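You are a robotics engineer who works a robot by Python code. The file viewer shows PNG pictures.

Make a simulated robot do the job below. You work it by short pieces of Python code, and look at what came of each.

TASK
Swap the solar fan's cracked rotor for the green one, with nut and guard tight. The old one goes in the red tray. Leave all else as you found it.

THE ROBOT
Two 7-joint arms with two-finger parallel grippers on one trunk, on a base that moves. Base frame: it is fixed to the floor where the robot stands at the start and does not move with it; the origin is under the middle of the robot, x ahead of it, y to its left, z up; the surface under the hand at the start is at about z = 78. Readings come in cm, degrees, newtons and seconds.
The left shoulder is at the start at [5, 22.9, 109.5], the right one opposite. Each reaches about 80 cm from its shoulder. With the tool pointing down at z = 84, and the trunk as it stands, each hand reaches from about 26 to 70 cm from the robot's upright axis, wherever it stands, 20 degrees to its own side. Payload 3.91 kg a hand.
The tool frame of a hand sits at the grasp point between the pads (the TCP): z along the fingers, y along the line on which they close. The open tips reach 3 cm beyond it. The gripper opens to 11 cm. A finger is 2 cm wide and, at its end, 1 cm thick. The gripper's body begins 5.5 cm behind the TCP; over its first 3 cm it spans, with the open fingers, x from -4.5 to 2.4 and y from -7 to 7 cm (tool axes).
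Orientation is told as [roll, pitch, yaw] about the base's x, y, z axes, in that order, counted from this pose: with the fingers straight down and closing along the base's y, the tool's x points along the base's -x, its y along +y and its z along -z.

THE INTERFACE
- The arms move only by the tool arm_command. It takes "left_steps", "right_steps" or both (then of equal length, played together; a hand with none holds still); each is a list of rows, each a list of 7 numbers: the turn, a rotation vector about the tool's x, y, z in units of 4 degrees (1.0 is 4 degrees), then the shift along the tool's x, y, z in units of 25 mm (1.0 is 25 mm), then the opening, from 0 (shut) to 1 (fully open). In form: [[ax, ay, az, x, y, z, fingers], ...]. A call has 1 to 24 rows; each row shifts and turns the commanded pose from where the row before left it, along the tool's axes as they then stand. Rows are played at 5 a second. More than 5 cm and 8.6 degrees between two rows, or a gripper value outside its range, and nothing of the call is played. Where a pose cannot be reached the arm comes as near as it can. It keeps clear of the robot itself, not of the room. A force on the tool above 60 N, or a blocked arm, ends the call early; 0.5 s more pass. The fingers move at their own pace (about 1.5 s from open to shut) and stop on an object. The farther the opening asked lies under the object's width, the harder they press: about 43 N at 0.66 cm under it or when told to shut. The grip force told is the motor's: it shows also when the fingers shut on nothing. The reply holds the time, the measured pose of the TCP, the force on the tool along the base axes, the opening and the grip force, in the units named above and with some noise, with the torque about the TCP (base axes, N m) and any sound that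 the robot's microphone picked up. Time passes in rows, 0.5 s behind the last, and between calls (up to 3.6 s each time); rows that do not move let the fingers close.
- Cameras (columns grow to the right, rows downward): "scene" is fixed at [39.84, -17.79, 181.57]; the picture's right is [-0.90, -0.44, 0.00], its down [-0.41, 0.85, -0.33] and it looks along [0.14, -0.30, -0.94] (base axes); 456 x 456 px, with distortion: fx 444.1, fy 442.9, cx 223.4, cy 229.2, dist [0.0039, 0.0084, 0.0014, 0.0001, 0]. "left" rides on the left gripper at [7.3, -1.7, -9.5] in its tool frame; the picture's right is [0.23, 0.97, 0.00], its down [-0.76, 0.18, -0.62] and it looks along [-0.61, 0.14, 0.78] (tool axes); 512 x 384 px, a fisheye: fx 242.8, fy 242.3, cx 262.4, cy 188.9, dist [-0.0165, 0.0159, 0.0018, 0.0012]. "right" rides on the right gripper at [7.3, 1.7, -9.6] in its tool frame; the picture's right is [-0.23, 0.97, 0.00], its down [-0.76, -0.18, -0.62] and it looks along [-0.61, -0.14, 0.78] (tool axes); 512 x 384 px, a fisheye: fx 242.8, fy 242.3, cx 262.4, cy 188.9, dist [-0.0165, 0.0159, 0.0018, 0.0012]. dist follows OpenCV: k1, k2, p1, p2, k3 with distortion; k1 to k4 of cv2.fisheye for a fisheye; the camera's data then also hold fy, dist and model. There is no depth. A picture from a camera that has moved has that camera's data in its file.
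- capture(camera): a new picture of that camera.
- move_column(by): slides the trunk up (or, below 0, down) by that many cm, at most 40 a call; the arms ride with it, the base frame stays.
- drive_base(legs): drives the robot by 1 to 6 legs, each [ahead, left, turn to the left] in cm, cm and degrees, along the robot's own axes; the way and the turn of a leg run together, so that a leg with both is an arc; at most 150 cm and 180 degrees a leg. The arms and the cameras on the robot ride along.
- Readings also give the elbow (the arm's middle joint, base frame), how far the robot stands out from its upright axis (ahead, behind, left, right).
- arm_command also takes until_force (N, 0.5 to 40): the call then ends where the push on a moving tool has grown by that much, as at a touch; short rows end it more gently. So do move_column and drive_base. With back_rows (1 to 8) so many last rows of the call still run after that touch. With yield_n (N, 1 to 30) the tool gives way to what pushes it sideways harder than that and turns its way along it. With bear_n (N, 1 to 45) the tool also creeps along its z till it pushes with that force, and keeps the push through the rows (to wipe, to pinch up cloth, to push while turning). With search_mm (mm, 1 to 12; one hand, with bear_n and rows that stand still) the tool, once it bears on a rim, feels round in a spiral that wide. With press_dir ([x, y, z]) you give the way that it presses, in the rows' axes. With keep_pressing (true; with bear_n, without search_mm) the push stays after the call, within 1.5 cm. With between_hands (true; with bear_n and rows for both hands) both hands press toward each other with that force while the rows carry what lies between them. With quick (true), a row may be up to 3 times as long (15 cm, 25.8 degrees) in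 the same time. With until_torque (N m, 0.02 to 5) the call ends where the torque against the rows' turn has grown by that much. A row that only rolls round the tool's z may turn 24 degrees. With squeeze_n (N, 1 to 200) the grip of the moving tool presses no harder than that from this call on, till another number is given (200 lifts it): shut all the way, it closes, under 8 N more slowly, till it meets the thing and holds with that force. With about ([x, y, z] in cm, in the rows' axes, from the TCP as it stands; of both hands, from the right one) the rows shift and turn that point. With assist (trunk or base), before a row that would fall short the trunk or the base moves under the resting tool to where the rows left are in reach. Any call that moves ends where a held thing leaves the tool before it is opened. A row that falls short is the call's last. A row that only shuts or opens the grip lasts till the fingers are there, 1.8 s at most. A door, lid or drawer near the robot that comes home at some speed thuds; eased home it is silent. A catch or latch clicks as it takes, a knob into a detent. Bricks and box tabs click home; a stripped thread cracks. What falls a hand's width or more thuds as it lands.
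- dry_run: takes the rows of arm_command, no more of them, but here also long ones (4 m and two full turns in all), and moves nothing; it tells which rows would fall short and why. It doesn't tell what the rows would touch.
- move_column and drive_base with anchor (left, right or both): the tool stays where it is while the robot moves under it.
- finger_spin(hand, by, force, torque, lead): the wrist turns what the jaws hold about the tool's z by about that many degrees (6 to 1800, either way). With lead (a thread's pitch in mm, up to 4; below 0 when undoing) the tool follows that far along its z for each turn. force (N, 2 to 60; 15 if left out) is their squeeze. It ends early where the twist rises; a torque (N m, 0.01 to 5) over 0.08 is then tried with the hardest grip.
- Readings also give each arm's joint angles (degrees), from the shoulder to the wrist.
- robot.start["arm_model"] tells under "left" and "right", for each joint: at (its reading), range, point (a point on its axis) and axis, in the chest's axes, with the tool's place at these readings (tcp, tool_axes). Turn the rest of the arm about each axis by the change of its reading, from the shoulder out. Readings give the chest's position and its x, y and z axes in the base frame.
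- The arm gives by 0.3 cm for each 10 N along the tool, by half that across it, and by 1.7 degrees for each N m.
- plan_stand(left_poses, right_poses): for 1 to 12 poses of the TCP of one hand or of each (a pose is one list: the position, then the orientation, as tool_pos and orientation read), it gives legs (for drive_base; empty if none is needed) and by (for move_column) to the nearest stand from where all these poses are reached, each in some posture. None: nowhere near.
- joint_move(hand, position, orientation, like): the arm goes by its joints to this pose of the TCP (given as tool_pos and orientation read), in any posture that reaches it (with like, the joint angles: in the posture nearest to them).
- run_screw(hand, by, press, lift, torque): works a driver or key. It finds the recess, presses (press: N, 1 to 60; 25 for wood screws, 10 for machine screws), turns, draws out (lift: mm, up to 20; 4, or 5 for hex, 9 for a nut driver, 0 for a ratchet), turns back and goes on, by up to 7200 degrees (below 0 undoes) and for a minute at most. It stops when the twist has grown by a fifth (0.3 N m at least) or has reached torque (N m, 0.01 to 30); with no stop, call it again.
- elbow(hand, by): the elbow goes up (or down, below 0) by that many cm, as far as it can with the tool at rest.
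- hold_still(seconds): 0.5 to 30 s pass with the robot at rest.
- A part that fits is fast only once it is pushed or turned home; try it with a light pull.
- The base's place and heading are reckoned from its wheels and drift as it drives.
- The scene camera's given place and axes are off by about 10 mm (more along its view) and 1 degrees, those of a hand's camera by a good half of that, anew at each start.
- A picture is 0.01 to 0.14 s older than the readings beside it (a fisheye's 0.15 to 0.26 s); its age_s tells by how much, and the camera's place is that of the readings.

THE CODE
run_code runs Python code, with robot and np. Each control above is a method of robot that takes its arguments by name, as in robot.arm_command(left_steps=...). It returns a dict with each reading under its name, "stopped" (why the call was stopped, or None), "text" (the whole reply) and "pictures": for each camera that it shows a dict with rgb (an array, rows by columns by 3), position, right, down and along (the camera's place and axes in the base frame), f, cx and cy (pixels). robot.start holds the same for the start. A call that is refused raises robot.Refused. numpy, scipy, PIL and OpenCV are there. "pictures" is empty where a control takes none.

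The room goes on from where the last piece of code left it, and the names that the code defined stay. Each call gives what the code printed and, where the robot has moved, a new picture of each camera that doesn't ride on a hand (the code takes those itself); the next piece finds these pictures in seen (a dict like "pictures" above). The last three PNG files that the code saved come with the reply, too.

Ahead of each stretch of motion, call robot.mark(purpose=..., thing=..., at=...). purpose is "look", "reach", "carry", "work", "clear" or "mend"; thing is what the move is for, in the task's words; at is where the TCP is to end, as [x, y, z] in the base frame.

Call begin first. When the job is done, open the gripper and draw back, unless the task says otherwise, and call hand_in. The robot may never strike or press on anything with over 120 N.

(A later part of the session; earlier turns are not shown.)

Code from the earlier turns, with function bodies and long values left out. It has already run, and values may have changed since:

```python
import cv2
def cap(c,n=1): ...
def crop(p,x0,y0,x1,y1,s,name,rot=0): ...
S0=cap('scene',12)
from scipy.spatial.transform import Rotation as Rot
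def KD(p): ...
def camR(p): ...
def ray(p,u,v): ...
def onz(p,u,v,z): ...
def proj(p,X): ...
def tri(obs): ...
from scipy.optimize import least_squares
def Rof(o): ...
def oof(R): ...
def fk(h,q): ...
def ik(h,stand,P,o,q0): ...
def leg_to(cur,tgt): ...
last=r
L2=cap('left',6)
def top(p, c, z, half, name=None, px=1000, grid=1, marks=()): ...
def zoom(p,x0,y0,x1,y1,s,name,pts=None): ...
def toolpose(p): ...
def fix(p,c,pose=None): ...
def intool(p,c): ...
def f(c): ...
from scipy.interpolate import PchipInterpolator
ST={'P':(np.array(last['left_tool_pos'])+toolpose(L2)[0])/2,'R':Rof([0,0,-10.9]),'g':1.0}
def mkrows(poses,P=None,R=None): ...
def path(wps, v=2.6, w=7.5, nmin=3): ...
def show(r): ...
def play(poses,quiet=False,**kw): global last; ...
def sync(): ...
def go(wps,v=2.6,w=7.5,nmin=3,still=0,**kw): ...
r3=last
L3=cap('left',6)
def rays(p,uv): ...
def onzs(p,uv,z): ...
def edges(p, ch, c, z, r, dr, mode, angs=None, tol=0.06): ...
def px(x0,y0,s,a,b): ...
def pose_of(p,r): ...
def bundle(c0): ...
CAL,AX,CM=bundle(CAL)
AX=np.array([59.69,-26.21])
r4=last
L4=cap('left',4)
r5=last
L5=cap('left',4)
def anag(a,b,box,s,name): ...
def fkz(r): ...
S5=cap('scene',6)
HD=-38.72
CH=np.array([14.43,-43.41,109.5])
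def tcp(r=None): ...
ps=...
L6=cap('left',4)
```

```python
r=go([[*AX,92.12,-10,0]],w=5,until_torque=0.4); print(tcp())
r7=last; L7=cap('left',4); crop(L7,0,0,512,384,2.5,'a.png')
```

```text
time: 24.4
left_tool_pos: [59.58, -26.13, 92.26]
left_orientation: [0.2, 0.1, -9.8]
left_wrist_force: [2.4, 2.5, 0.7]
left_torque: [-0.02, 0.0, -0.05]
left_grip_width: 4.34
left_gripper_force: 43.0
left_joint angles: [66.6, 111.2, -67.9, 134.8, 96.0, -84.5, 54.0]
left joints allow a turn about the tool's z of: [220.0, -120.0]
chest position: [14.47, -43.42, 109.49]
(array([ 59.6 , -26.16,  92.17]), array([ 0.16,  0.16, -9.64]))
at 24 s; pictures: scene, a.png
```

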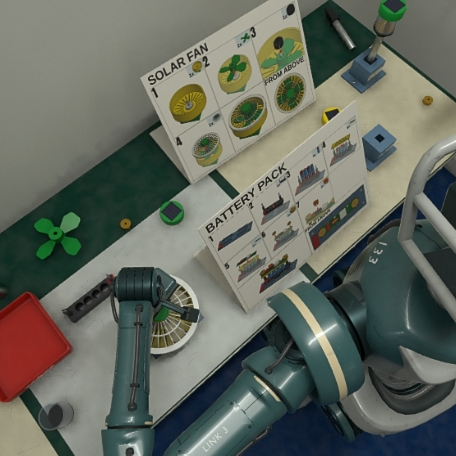

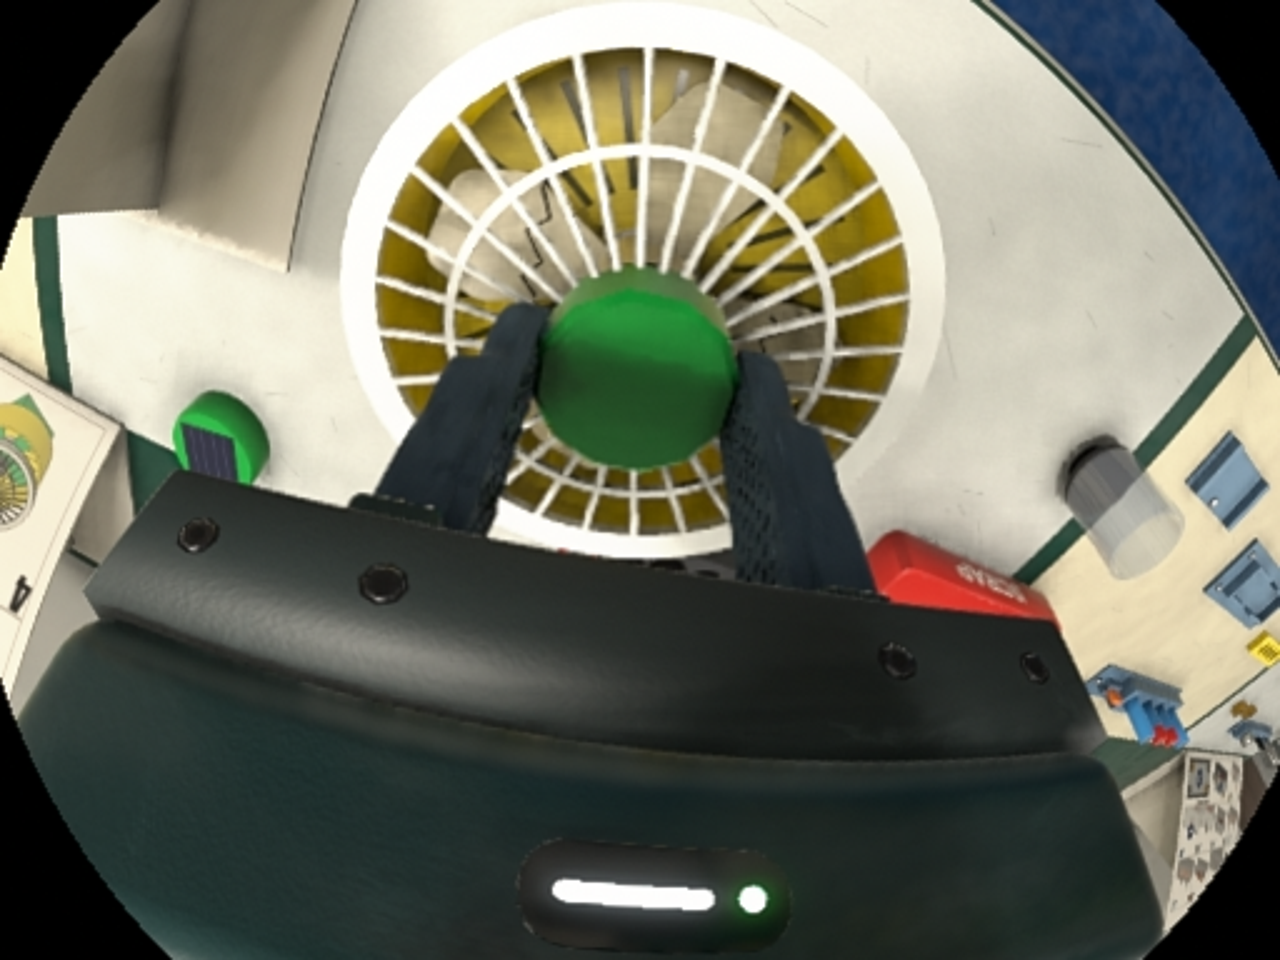

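```python
r=go([[*(AX+[0.03,0.03]),92.55,90,0]],w=7.5,still=2,until_torque=0.4); print(tcp())
r8=last; L8=cap('left',4); crop(L8,0,0,512,384,2.5,'a.png')
```

```text
time: 27.9
left_tool_pos: [59.58, -26.22, 92.34]
left_orientation: [0.2, -0.2, 89.9]
left_wrist_force: [-0.3, 1.5, -7.3]
left_mean force: [-0.06, 1.19, -7.26]
left_torque: [0.23, 0.07, 0.0]
left_grip_width: 4.34
left_gripper_force: 43.3
left_joint angles: [64.0, 111.5, -65.3, 134.8, 96.8, -84.0, 153.6]
left joints allow a turn about the tool's z of: [320.0, -20.0]
chest position: [14.49, -43.4, 109.48]
(array([ 59.59, -26.22,  92.43]), array([ 0.15, -0.26, 89.92]))
at 28 s; pictures: scene, a.png
```

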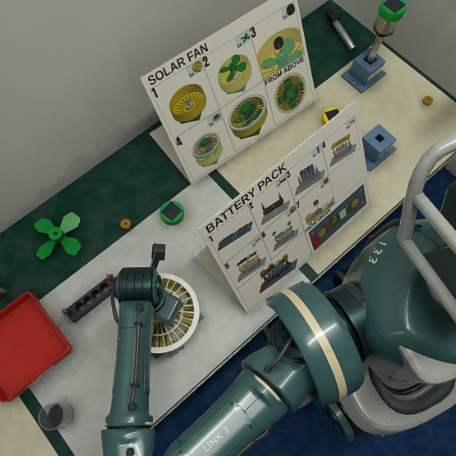

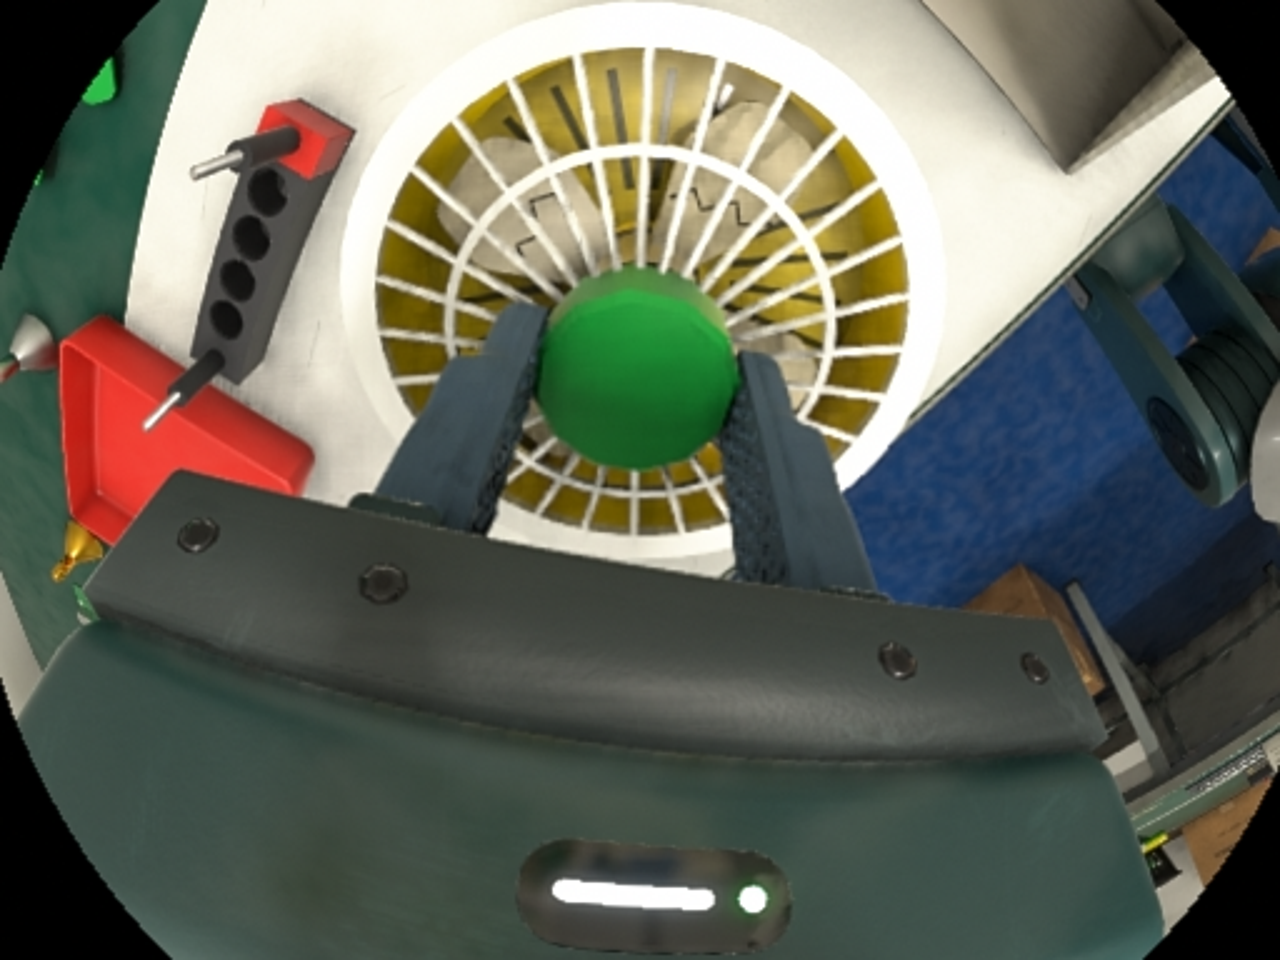

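```python
def mkrows(poses,P=None,R=None):
    P=ST['P'].copy() if P is None else P; R=ST['R'].copy() if R is None else R; rows=[]
    for (p,Rn,g) in poses:
        rv=np.degrees(Rot.from_matrix(R.T@Rn).as_rotvec())/4; sh=R.T@(p-P)/2.5
        rows.append([round(float(a),6)+0.0 for a in np.r_[rv,sh,np.clip(g,0,1)]]); P=p;R=Rn
    return rows
def yawnow():
    y=oof(ST['R'])[2]; est=last['left_joint angles'][6]-50
    return y+360*np.round((est-y)/360)
def path(wps,v=2.6,w=7.5,nmin=3):
    o=oof(ST['R']); A=np.array([np.r_[ST['P'],yawnow(),ST['g'],o[0],o[1]]]+[np.r_[np.array(x,float),0,0][:7] for x in wps])
    d=np.maximum(np.linalg.norm(np.diff(A[:,:3],axis=0),axis=1)/v,np.abs(np.diff(A[:,3]))/w)+1e-3
    s=np.r_[0,np.cumsum(d)]; f=PchipInterpolator(s,A); N=max(nmin,int(np.ceil(s[-1]+1.4)))
    while True:
        wgt=np.ones(N); wgt[0]=wgt[-1]=.45
        if N>4: wgt[1]=wgt[-2]=.85
        B=f(np.cumsum(wgt)/wgt.sum()*s[-1]); D=np.diff(np.vstack([A[0],B]),axis=0)
        if np.abs(D[:,3]).max()<8.5 and np.linalg.norm(D[:,:3],axis=1).max()<4.8: break
        N+=1
    return [(b[:3],Rof([b[5],b[6],b[3]]),b[4]) for b in B]
def pz(xy,z,yaw,g): return (np.r_[xy,z],Rof([0,0,yaw]),g)
def regrip(xy,z0,z1,y0,y1,gopen,lift=.3):
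    s=np.sign(y1-y0); zt=max(z0,z1)+lift; n=int(np.ceil((abs(y1-y0)-16)/23.5))
    return [pz(xy,z0,y0,0),pz(xy,z0,y0,gopen),pz(xy,zt,y0+8*s,gopen)]+[pz(xy,zt,a,gopen) for a in np.linspace(y0+8*s,y1-8*s,n+1)[1:]]+[pz(xy,z1,y1,gopen),pz(xy,z1,y1,gopen),pz(xy,z1,y1,0),pz(xy,z1,y1,0)]
AXc=AX+[0.03,0.03]
robot.mark(purpose='work',thing='guard',at=[59.7,-26.2,92.4])
r=play(regrip(AXc,92.28,92.38,90,-210,.5)); print(tcp())
r9=last; L9=cap('left',4); crop(L9,0,0,512,384,2.5,'a.png')
def ringfit(p,z0=4.1):
    q=intool(p,CAL); uv,c=edges(q,p['rgb'][...,2].astype(float),[0,0],z0,4.83,.6,0)
    s=least_squares(lambda x:np.linalg.norm(onzs(q,uv,x[2])[:,:2]-x[:2],axis=1)-4.83,[0,0,z0]); return s.x.round(3).tolist(),len(uv)
for p in (L3,L4,L8,L9): print(ringfit(p,8.1 if p is L3 else 4.1))
```

```text
time: 32.8
left_tool_pos: [59.59, -26.36, 92.51]
left_orientation: [-0.1, -0.1, 149.9]
left_wrist_force: [0.5, -0.9, 0.7]
left_mean force: [0.15, -0.06, -0.16]
left_torque: [0.01, -0.03, -0.02]
left_grip_width: 4.34
left_gripper_force: 42.5
left_joint angles: [72.1, 110.3, -71.6, 134.8, 95.4, -86.9, -146.0]
left joints allow a turn about the tool's z of: [20.0, -320.0]
chest position: [14.47, -43.46, 109.56]
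(array([ 59.64, -26.28,  92.36]), array([ -0.09,  -0.08, 149.94]))
([-0.065, -0.294, 8.14], 110)
([-0.023, 0.039, 4.033], 93)
([-0.004, 0.03, 4.016], 95)
([-0.183, 0.046, 4.256], 91)
at 33 s; pictures: scene, a.png
```

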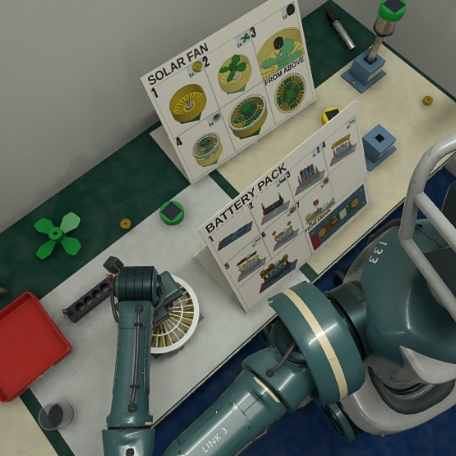

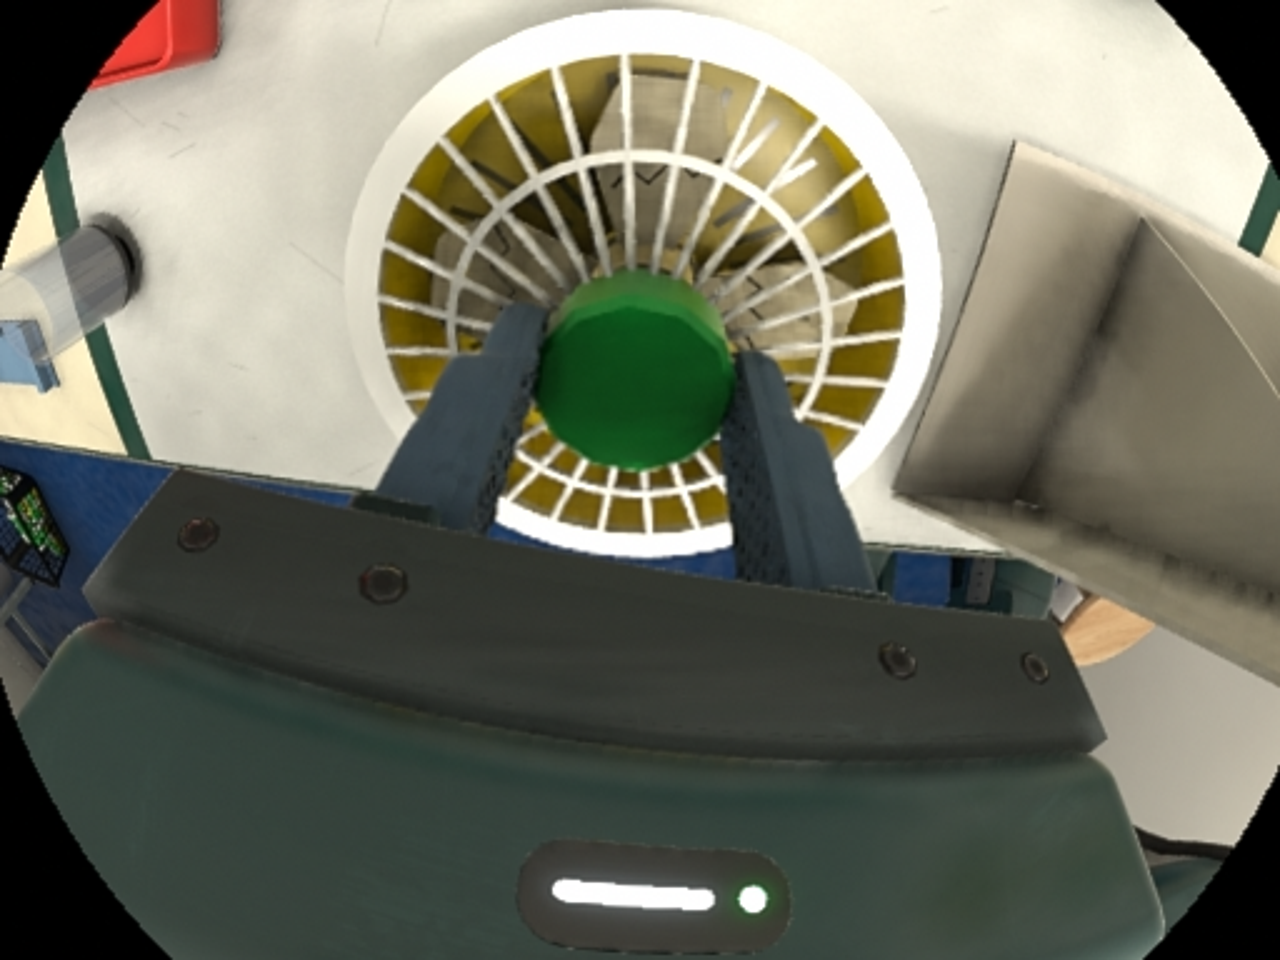

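```python
def turn(axis,off,y1,z1,step=8.3,g=0,zlead=0):
    # turn about an axis that lies at 'off' (tool x,y) from the TCP
    y0=yawnow(); z0=ST['P'][2]; off=np.r_[off,0]; a0=(ST['P']+ST['R']@off)[:2]
    N=int(np.ceil(abs(y1-y0)/step+1)); w=np.ones(N); w[0]=w[-1]=.5; out=[]
    for i,t in enumerate(np.cumsum(w)/w.sum()):
        R=Rof([0,0,y0+t*(y1-y0)]); a=a0+t*(np.array(axis)-a0)
        out.append((np.r_[a,z0+t*(z1-z0-zlead)+zlead*min(1,(i+1)/2)]-R@off,R,g))
    return out
r=play(turn([59.67,-26.18],[-.13,0],-30,92.38+.2+.15),until_torque=0.4); print(tcp())
r10=last; L10=cap('left',4); crop(L10,0,0,512,384,2.5,'a.png'); print(ringfit(L10))
```

```text
time: 37.8
left_tool_pos: [59.36, -26.16, 92.64]
left_orientation: [0.1, -0.1, -30.0]
left_wrist_force: [0.0, -0.5, -0.8]
left_torque: [0.01, -0.01, 0.0]
left_grip_width: 4.34
left_gripper_force: 43.3
left_joint angles: [69.9, 111.3, -69.3, 135.3, 96.2, -86.2, 33.8]
left joints allow a turn about the tool's z of: [200.0, -140.0]
chest position: [14.35, -43.31, 109.54]
(array([ 59.42, -26.14,  92.68]), array([  0.13,  -0.11, -30.03]))
([-0.15, 0.034, 4.218], 97)
at 38 s; pictures: scene, a.png
```

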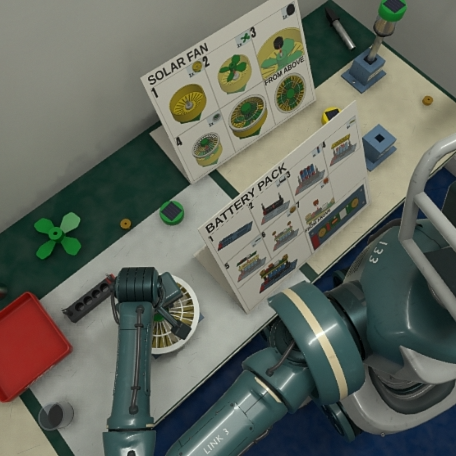

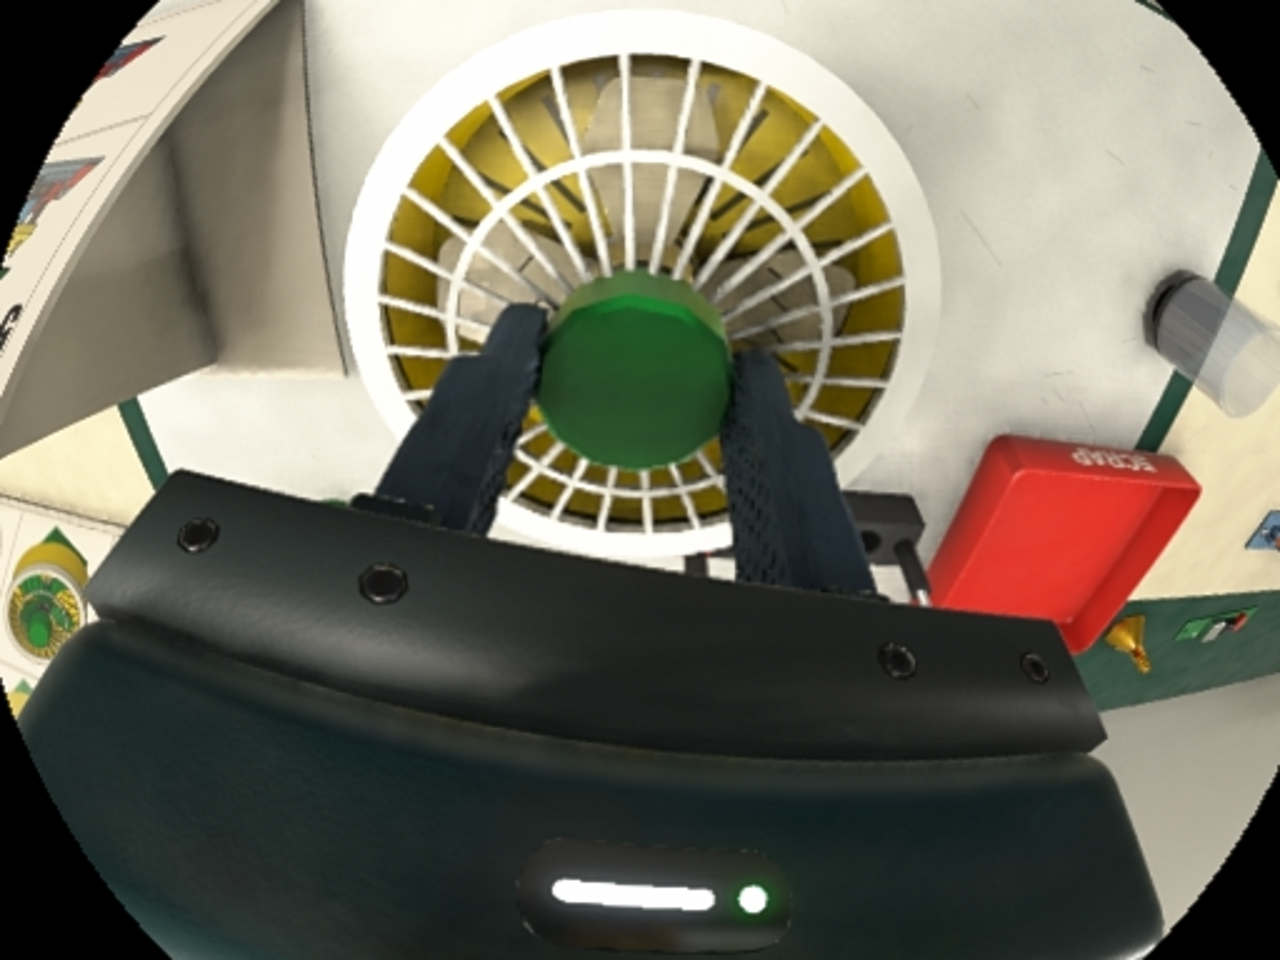

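```python
SC=CM['S0']
def sc(p):
    q=dict(SC); q['rgb']=p['rgb']; return q
GP=np.array([61.2,-7.0])
top(SC,[70,-18],78,30,'a.png',px=1200,grid=5,marks=[(*GP,8.5),(59.6,-26.2,8.5)])
top(fix(L2,CAL),[62,-10],78,20,'b.png',px=1000,grid=5,marks=[(*GP,8.5),(59.6,-26.2,8.5)])
# table height from the card's rear foot corner and a scratch
print(tri([(fix(L7,CAL),288/2.5-.5,271/2.5-.5),(fix(L9,CAL),1016/2.5-.5,141/2.5-.5),(fix(L10,CAL),346/2.5-.5,376/2.5-.5),(fix(L2,CAL),*px(140,30,6,30,440))]))
print(tri([(fix(L8,CAL),1069/2.5-.5,173/2.5-.5),(fix(L9,CAL),892/2.5-.5,492/2.5-.5),(fix(L6,CAL),260/2.5-.5,315/2.5-.5),(fix(L4,CAL),316/2.5-.5,411/2.5-.5)]))
ps=path([[59.6,-26.1,96,-30,0],[60.4,-15,96,-15,0],[*GP,92,0,0],[*GP,84,0,0]]); print(len(ps),robot.dry_run(left_steps=mkrows(ps))['text'])
```

```text
(array([ 60.78, -42.06,  78.5 ]), [0.15, 0.23, 0.37, 0.29])
(array([ 43.56, -34.82,  78.61]), [0.24, 0.09, 0.24, 0.24])
14 every row is in reach
at 38 s; pictures: scene, a.png, b.png
```

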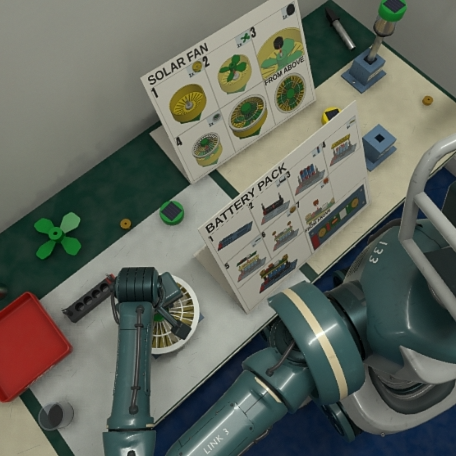

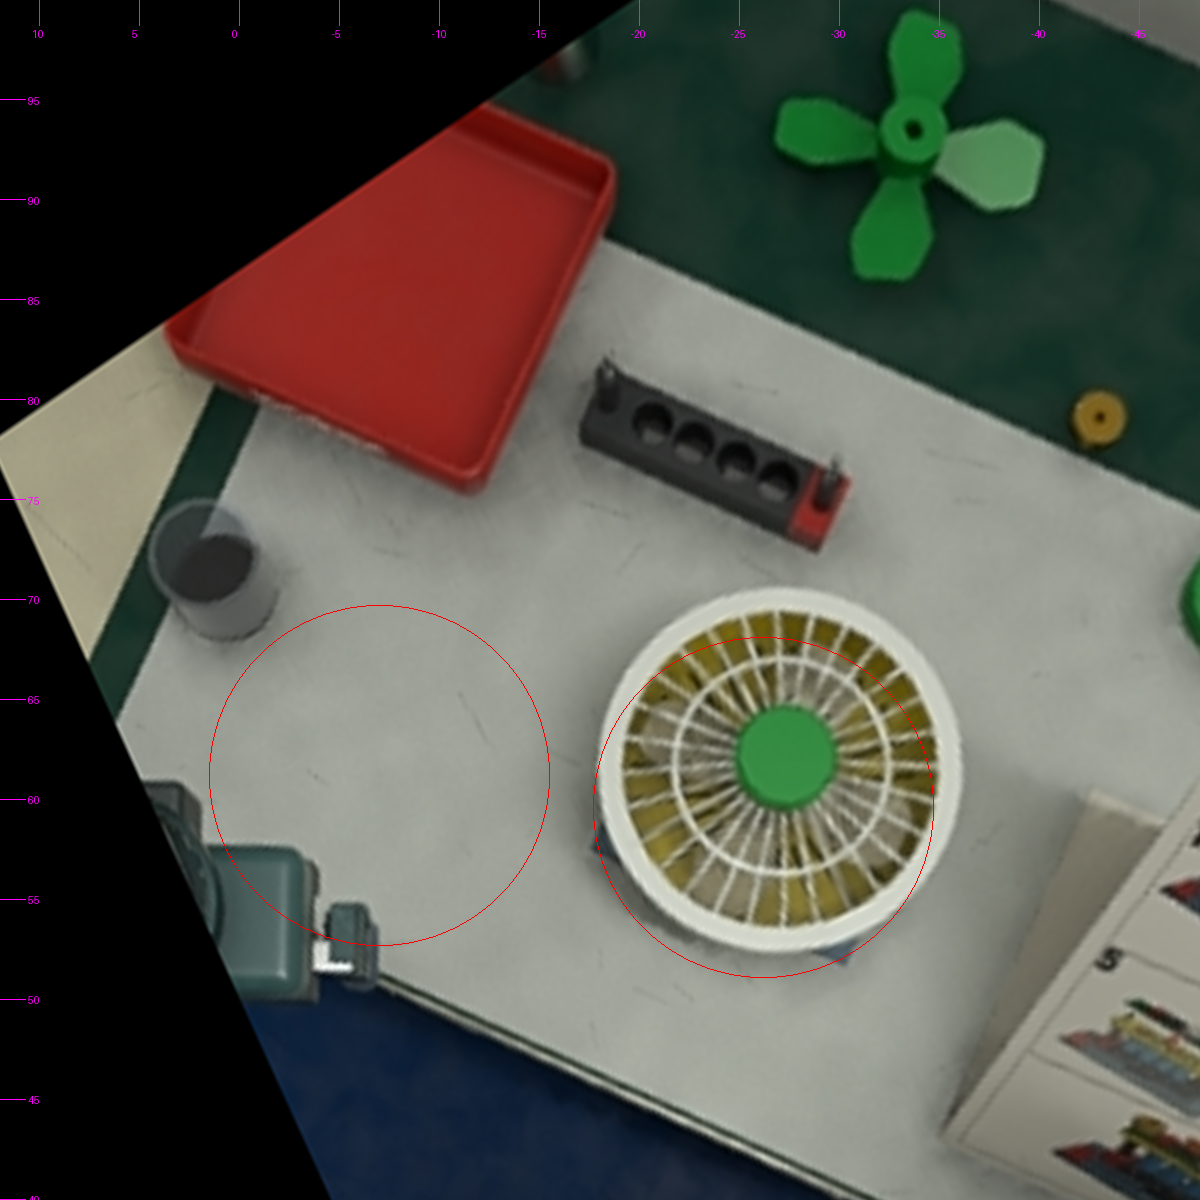

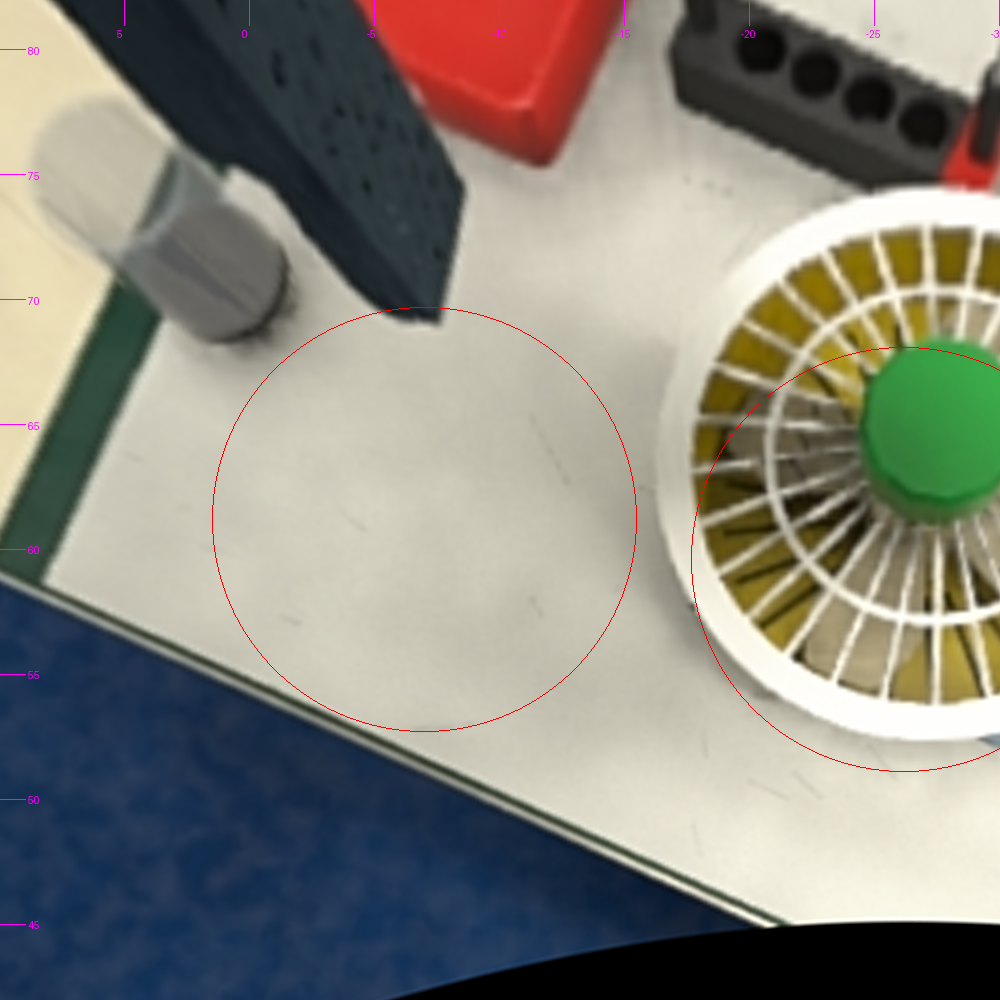

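```python
GP=np.array([60.9,-7.5])
robot.mark(purpose='carry',thing='guard',at=[*GP,84.3])
xy=ST['P'][:2].copy()
r=go([[*xy,94.0,-30,0]],v=.5,until_force=4); print(tcp())
if not r['stopped'] and r['left_wrist_force'][2]>-3:
    go([[*xy,95.8,-30,0],[59.9,-21,96.8,-30,0],[60.7,-10,96.3,-30,0],[*GP,93.5,-30,0],[*GP,86.3,-30,0]],v=2.6); print(tcp())
    r=go([[*GP,83.3,-30,0]],v=.25,until_force=2.5); print(tcp())
r11=last; L11=cap('left',4); crop(L11,0,0,512,384,2.5,'a.png'); print(ringfit(L11))
S11=cap('scene',8); crop(S11,105,260,215,370,10,'b.png')
```

```text
time: 38.9
left_tool_pos: [59.34, -26.22, 94.14]
left_orientation: [0.1, -0.2, -30.1]
left_wrist_force: [0.5, 0.0, -1.2]
left_torque: [-0.01, -0.01, -0.02]
left_grip_width: 4.34
left_gripper_force: 43.2
left_joint angles: [70.6, 111.4, -66.9, 135.2, 98.2, -88.5, 33.7]
left joints allow a turn about the tool's z of: [200.0, -140.0]
chest position: [14.35, -43.31, 109.54]
(array([ 59.34, -26.15,  93.95]), array([  0.15,  -0.13, -30.14]))
time: 41.9
left_tool_pos: [60.78, -7.64, 86.41]
left_orientation: [0.1, -0.1, -30.1]
left_wrist_force: [-0.2, 0.6, -1.1]
left_torque: [0.01, 0.01, 0.02]
left_grip_width: 4.34
left_gripper_force: 42.9
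left_joint angles: [78.1, 131.6, -94.5, 116.9, 91.0, -74.3, -6.5]
left joints allow a turn about the tool's z of: [160.0, -180.0]
chest position: [14.37, -43.3, 109.53]
(array([60.75, -7.57, 86.29]), array([  0.07,  -0.17, -30.08]))
time: 45.1
left_tool_pos: [60.84, -7.59, 83.74]
left_orientation: [0.0, -0.2, -30.1]
left_wrist_force: [0.5, 0.1, 1.2]
left_torque: [-0.04, 0.04, 0.04]
left_grip_width: 4.34
left_gripper_force: 42.9
left_joint angles: [77.8, 129.9, -99.3, 115.7, 89.0, -69.7, -6.0]
left joints allow a turn about the tool's z of: [160.0, -170.0]
chest position: [14.35, -43.31, 109.53]
stopped in row 14 (left hand): the force on the tool changed by as much as was asked; the commanded pose now lies on the row's line, as far along as the tool got
(array([60.81, -7.49, 83.67]), array([  0.04,  -0.09, -30.06]))
([-0.163, 0.047, 4.226], 97)
at 45 s; pictures: scene, a.png, b.png
```

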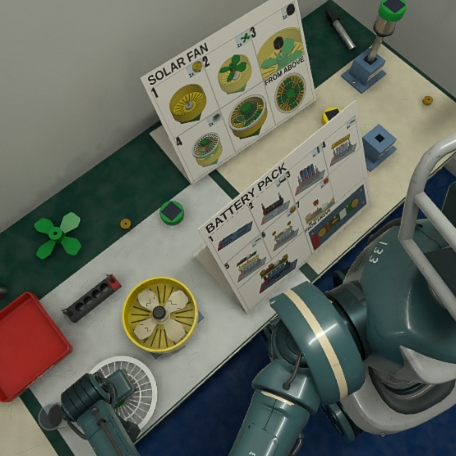

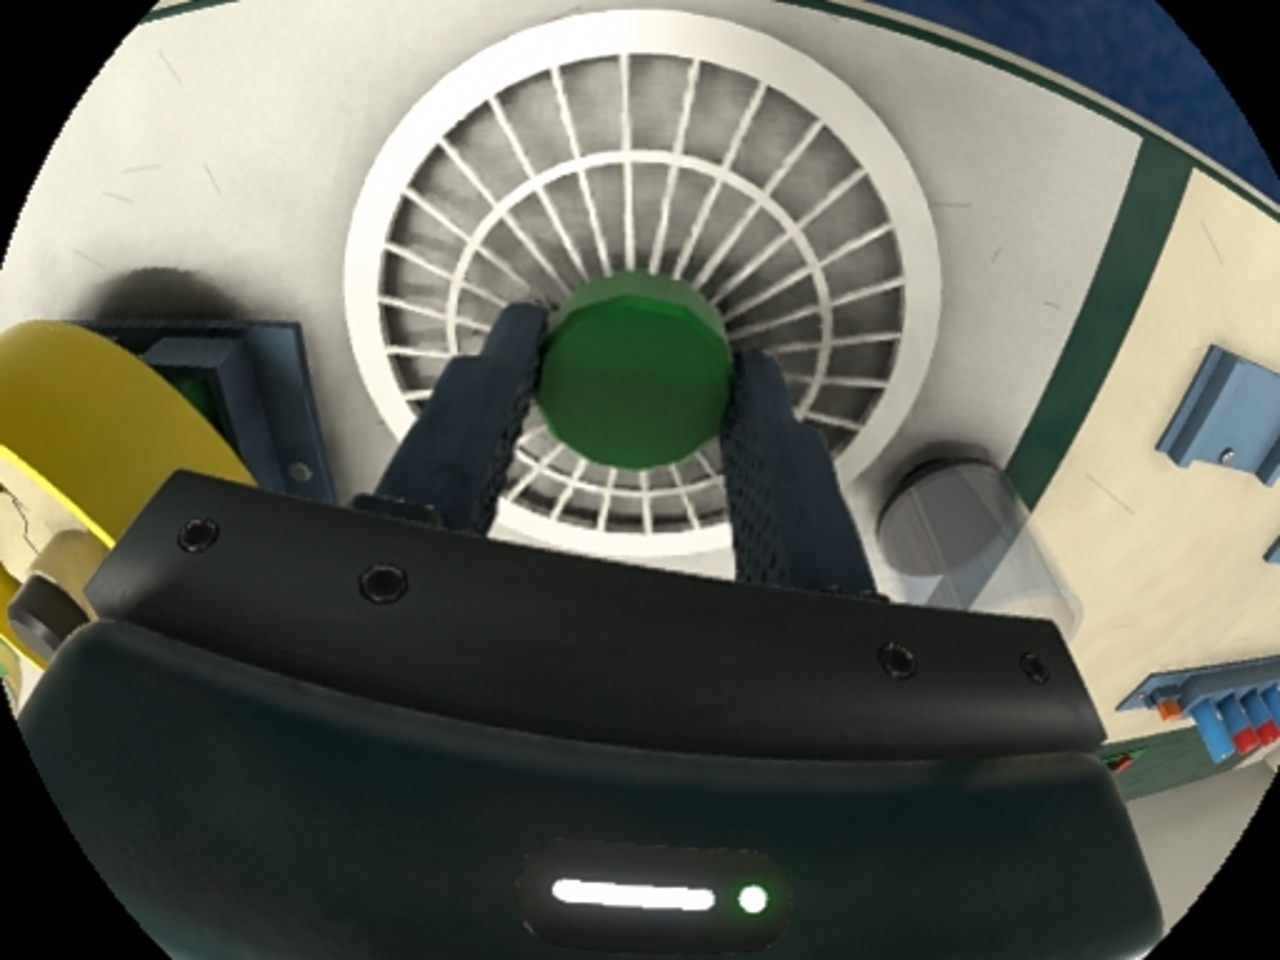

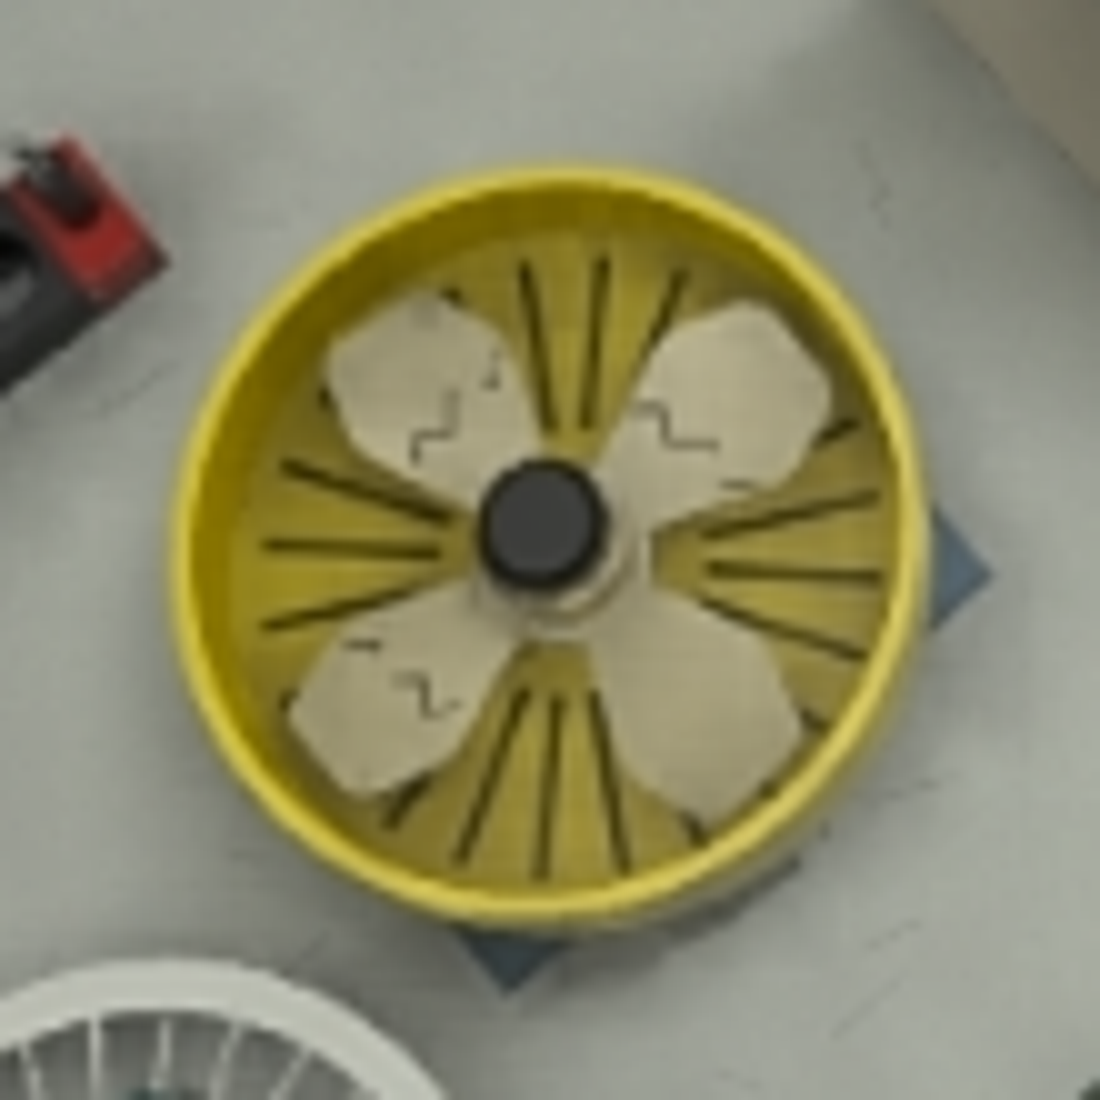

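```python
OFF=np.array([.12,.03,.02])
def sync():
    p,o=tcp(); ST['P']=p+OFF; ST['R']=Rof([0,0,o[2]])
ST['P']=np.r_[GP,83.63]; ST['R']=Rof([0,0,-30])
o,d=ray(fix(L11,CAL),30/2.5,635/2.5); t=np.dot(np.array([59.6,-26.2])-o[:2],d[:2])/np.dot(d[:2],d[:2]); print('nut top',o+t*d)
robot.mark(purpose='clear',thing='guard',at=[*GP,90])
play([pz(GP,83.63,-30,.5)],quiet=True)
robot.mark(purpose='reach',thing='nut',at=[59.7,-26.2,89.5])
ps=path([[*GP,87,-32,.5],[60.8,-9,92,-60,.48],[60.1,-19,94.5,-140,.42],[*AX,94,-200,.38]],w=8.3)
print(len(ps),robot.dry_run(left_steps=mkrows(ps[:24]))['text'])
play(ps); print(tcp())
r12=last; L12=cap('left',6); crop(L12,0,0,512,384,2.5,'a.png')
top(fix(L12,CAL),AX,87.7,3,'b.png')
```

```text
nut top [ 59.38 -26.25  87.74]
27 every row is in reach
time: 51.8
left_tool_pos: [59.42, -26.31, 94.15]
left_orientation: [-0.3, 0.1, 160.1]
left_wrist_force: [0.0, -0.1, 0.4]
left_torque: [-0.02, -0.03, 0.01]
left_grip_width: 4.32
left_gripper_force: 0.0
left_joint angles: [79.8, 109.6, -73.7, 134.9, 96.8, -92.4, -135.4]
left joints allow a turn about the tool's z of: [30.0, -310.0]
chest position: [14.36, -43.32, 109.55]
(array([ 59.52, -26.31,  94.03]), array([ -0.29,   0.16, 159.96]))
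at 52 s; pictures: scene, a.png, b.png
```

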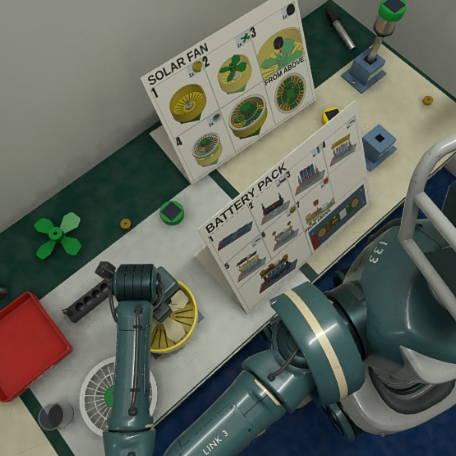

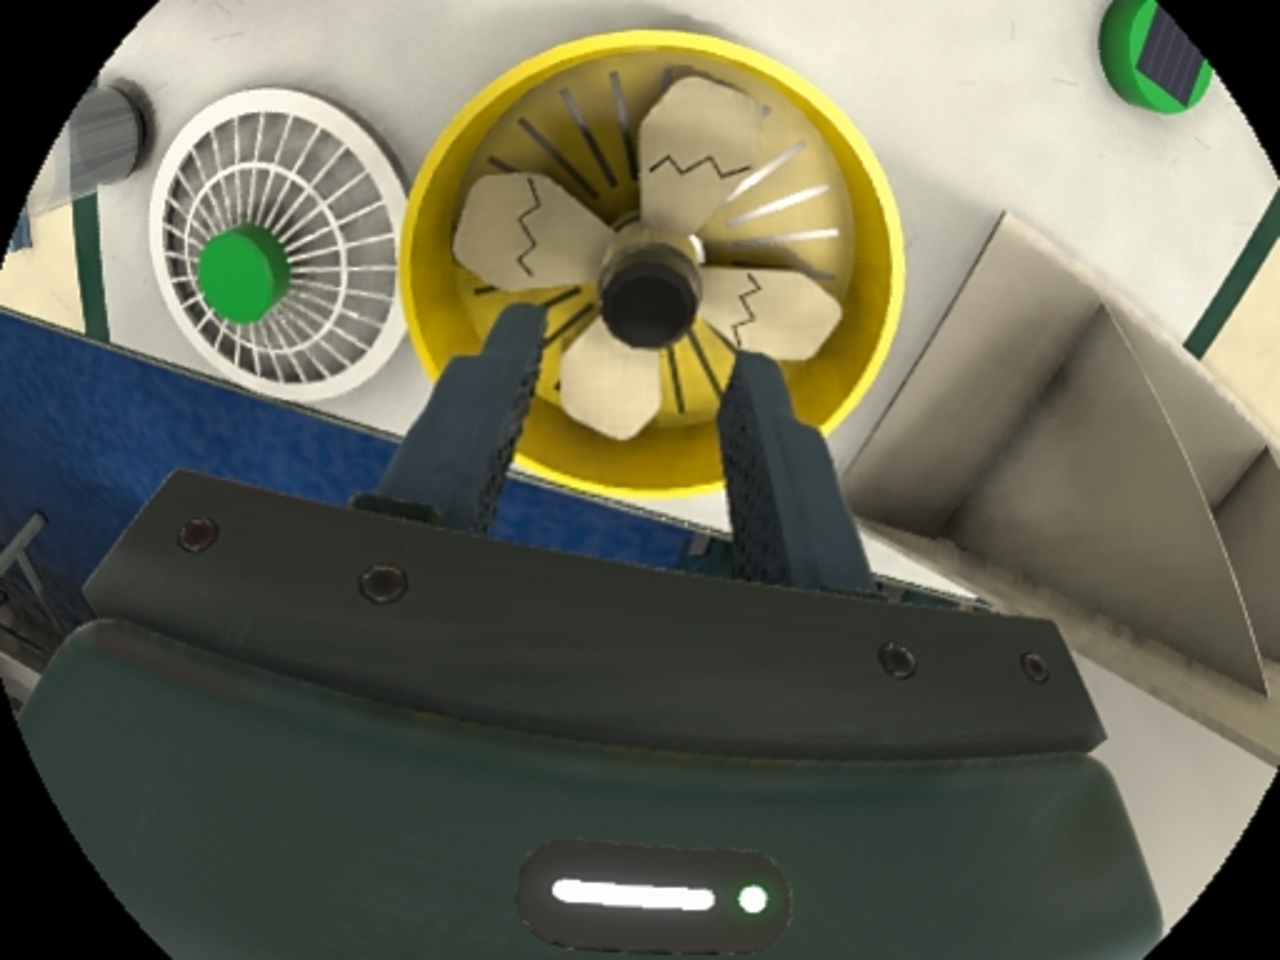

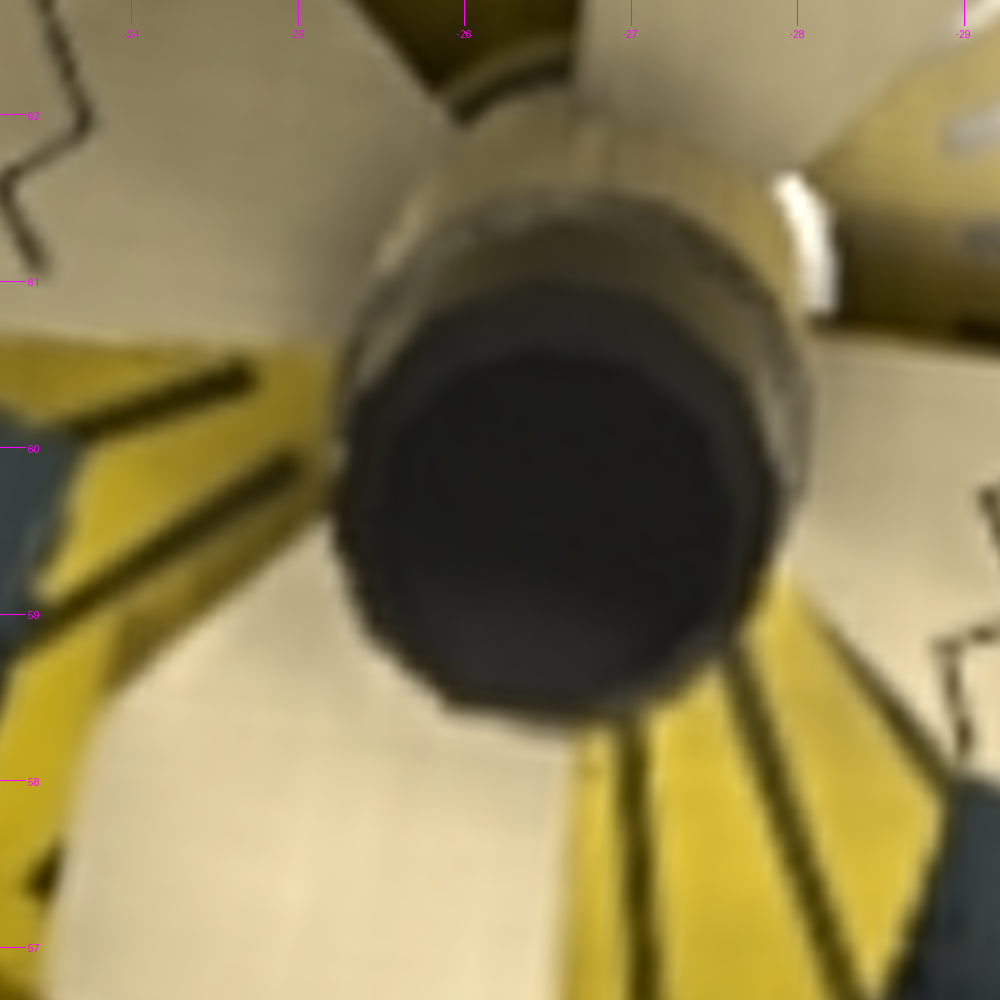

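```python
def fkpose(r):
    p,o=tcp(r); return p,Rof(o)
def W(p,r): return fix(p,CAL,fkpose(r))
q12=W(L12,r12); q11=W(L11,r11)
uvn=proj(fix(L12,CAL),[AX[0]+3-520/166.5,AX[1]+3-560/166.5,87.7])[0]; print(uvn)
print(tri([(q12,*uvn),(q11,12,254),(SC,*px(105,260,10,540,522))]))
for z in (87.3,87.7): print(onz(q12,*uvn,z))
yb=lambda p:(p['rgb'][...,0].astype(float)-p['rgb'][...,2])
for z in (86.3,86.8):
    uv,c=edges(q12,L12['rgb'][...,2].astype(float),AX,z,7.8,.6,1); print(z,c,len(uv))
    uv2,c=edges(sc(S11),S11['rgb'][...,2].astype(float),AX,z,7.8,.6,1,angs=np.arange(-110,60,3)); print(' scene',c,len(uv2))
g=dict(L12); g['rgb']=(255*(L12['rgb']/255.)**.55).astype(np.uint8)
a=np.radians(np.arange(0,360,30)+.5)
zoom(g,225,75,295,150,14,'a.png')
zoom(L11,0,190,70,280,12,'b.png',proj(q11,[[59.6-1.4,-26.3,z] for z in np.arange(83,88.1,1)]))
```

```text
[259.57 123.47]
(array([ 59.52, -26.41,  87.69]), [0.17, 0.12, 0.24])
[ 59.32 -26.55  87.3 ]
[ 59.49 -26.57  87.7 ]
86.3 [ 59.41 -26.31   7.74] 65
 scene [ 59.81 -26.26   7.47] 57
86.8 [ 59.46 -26.34   7.5 ] 61
 scene [ 59.71 -26.22   7.43] 57
at 52 s; pictures: a.png, b.png
```

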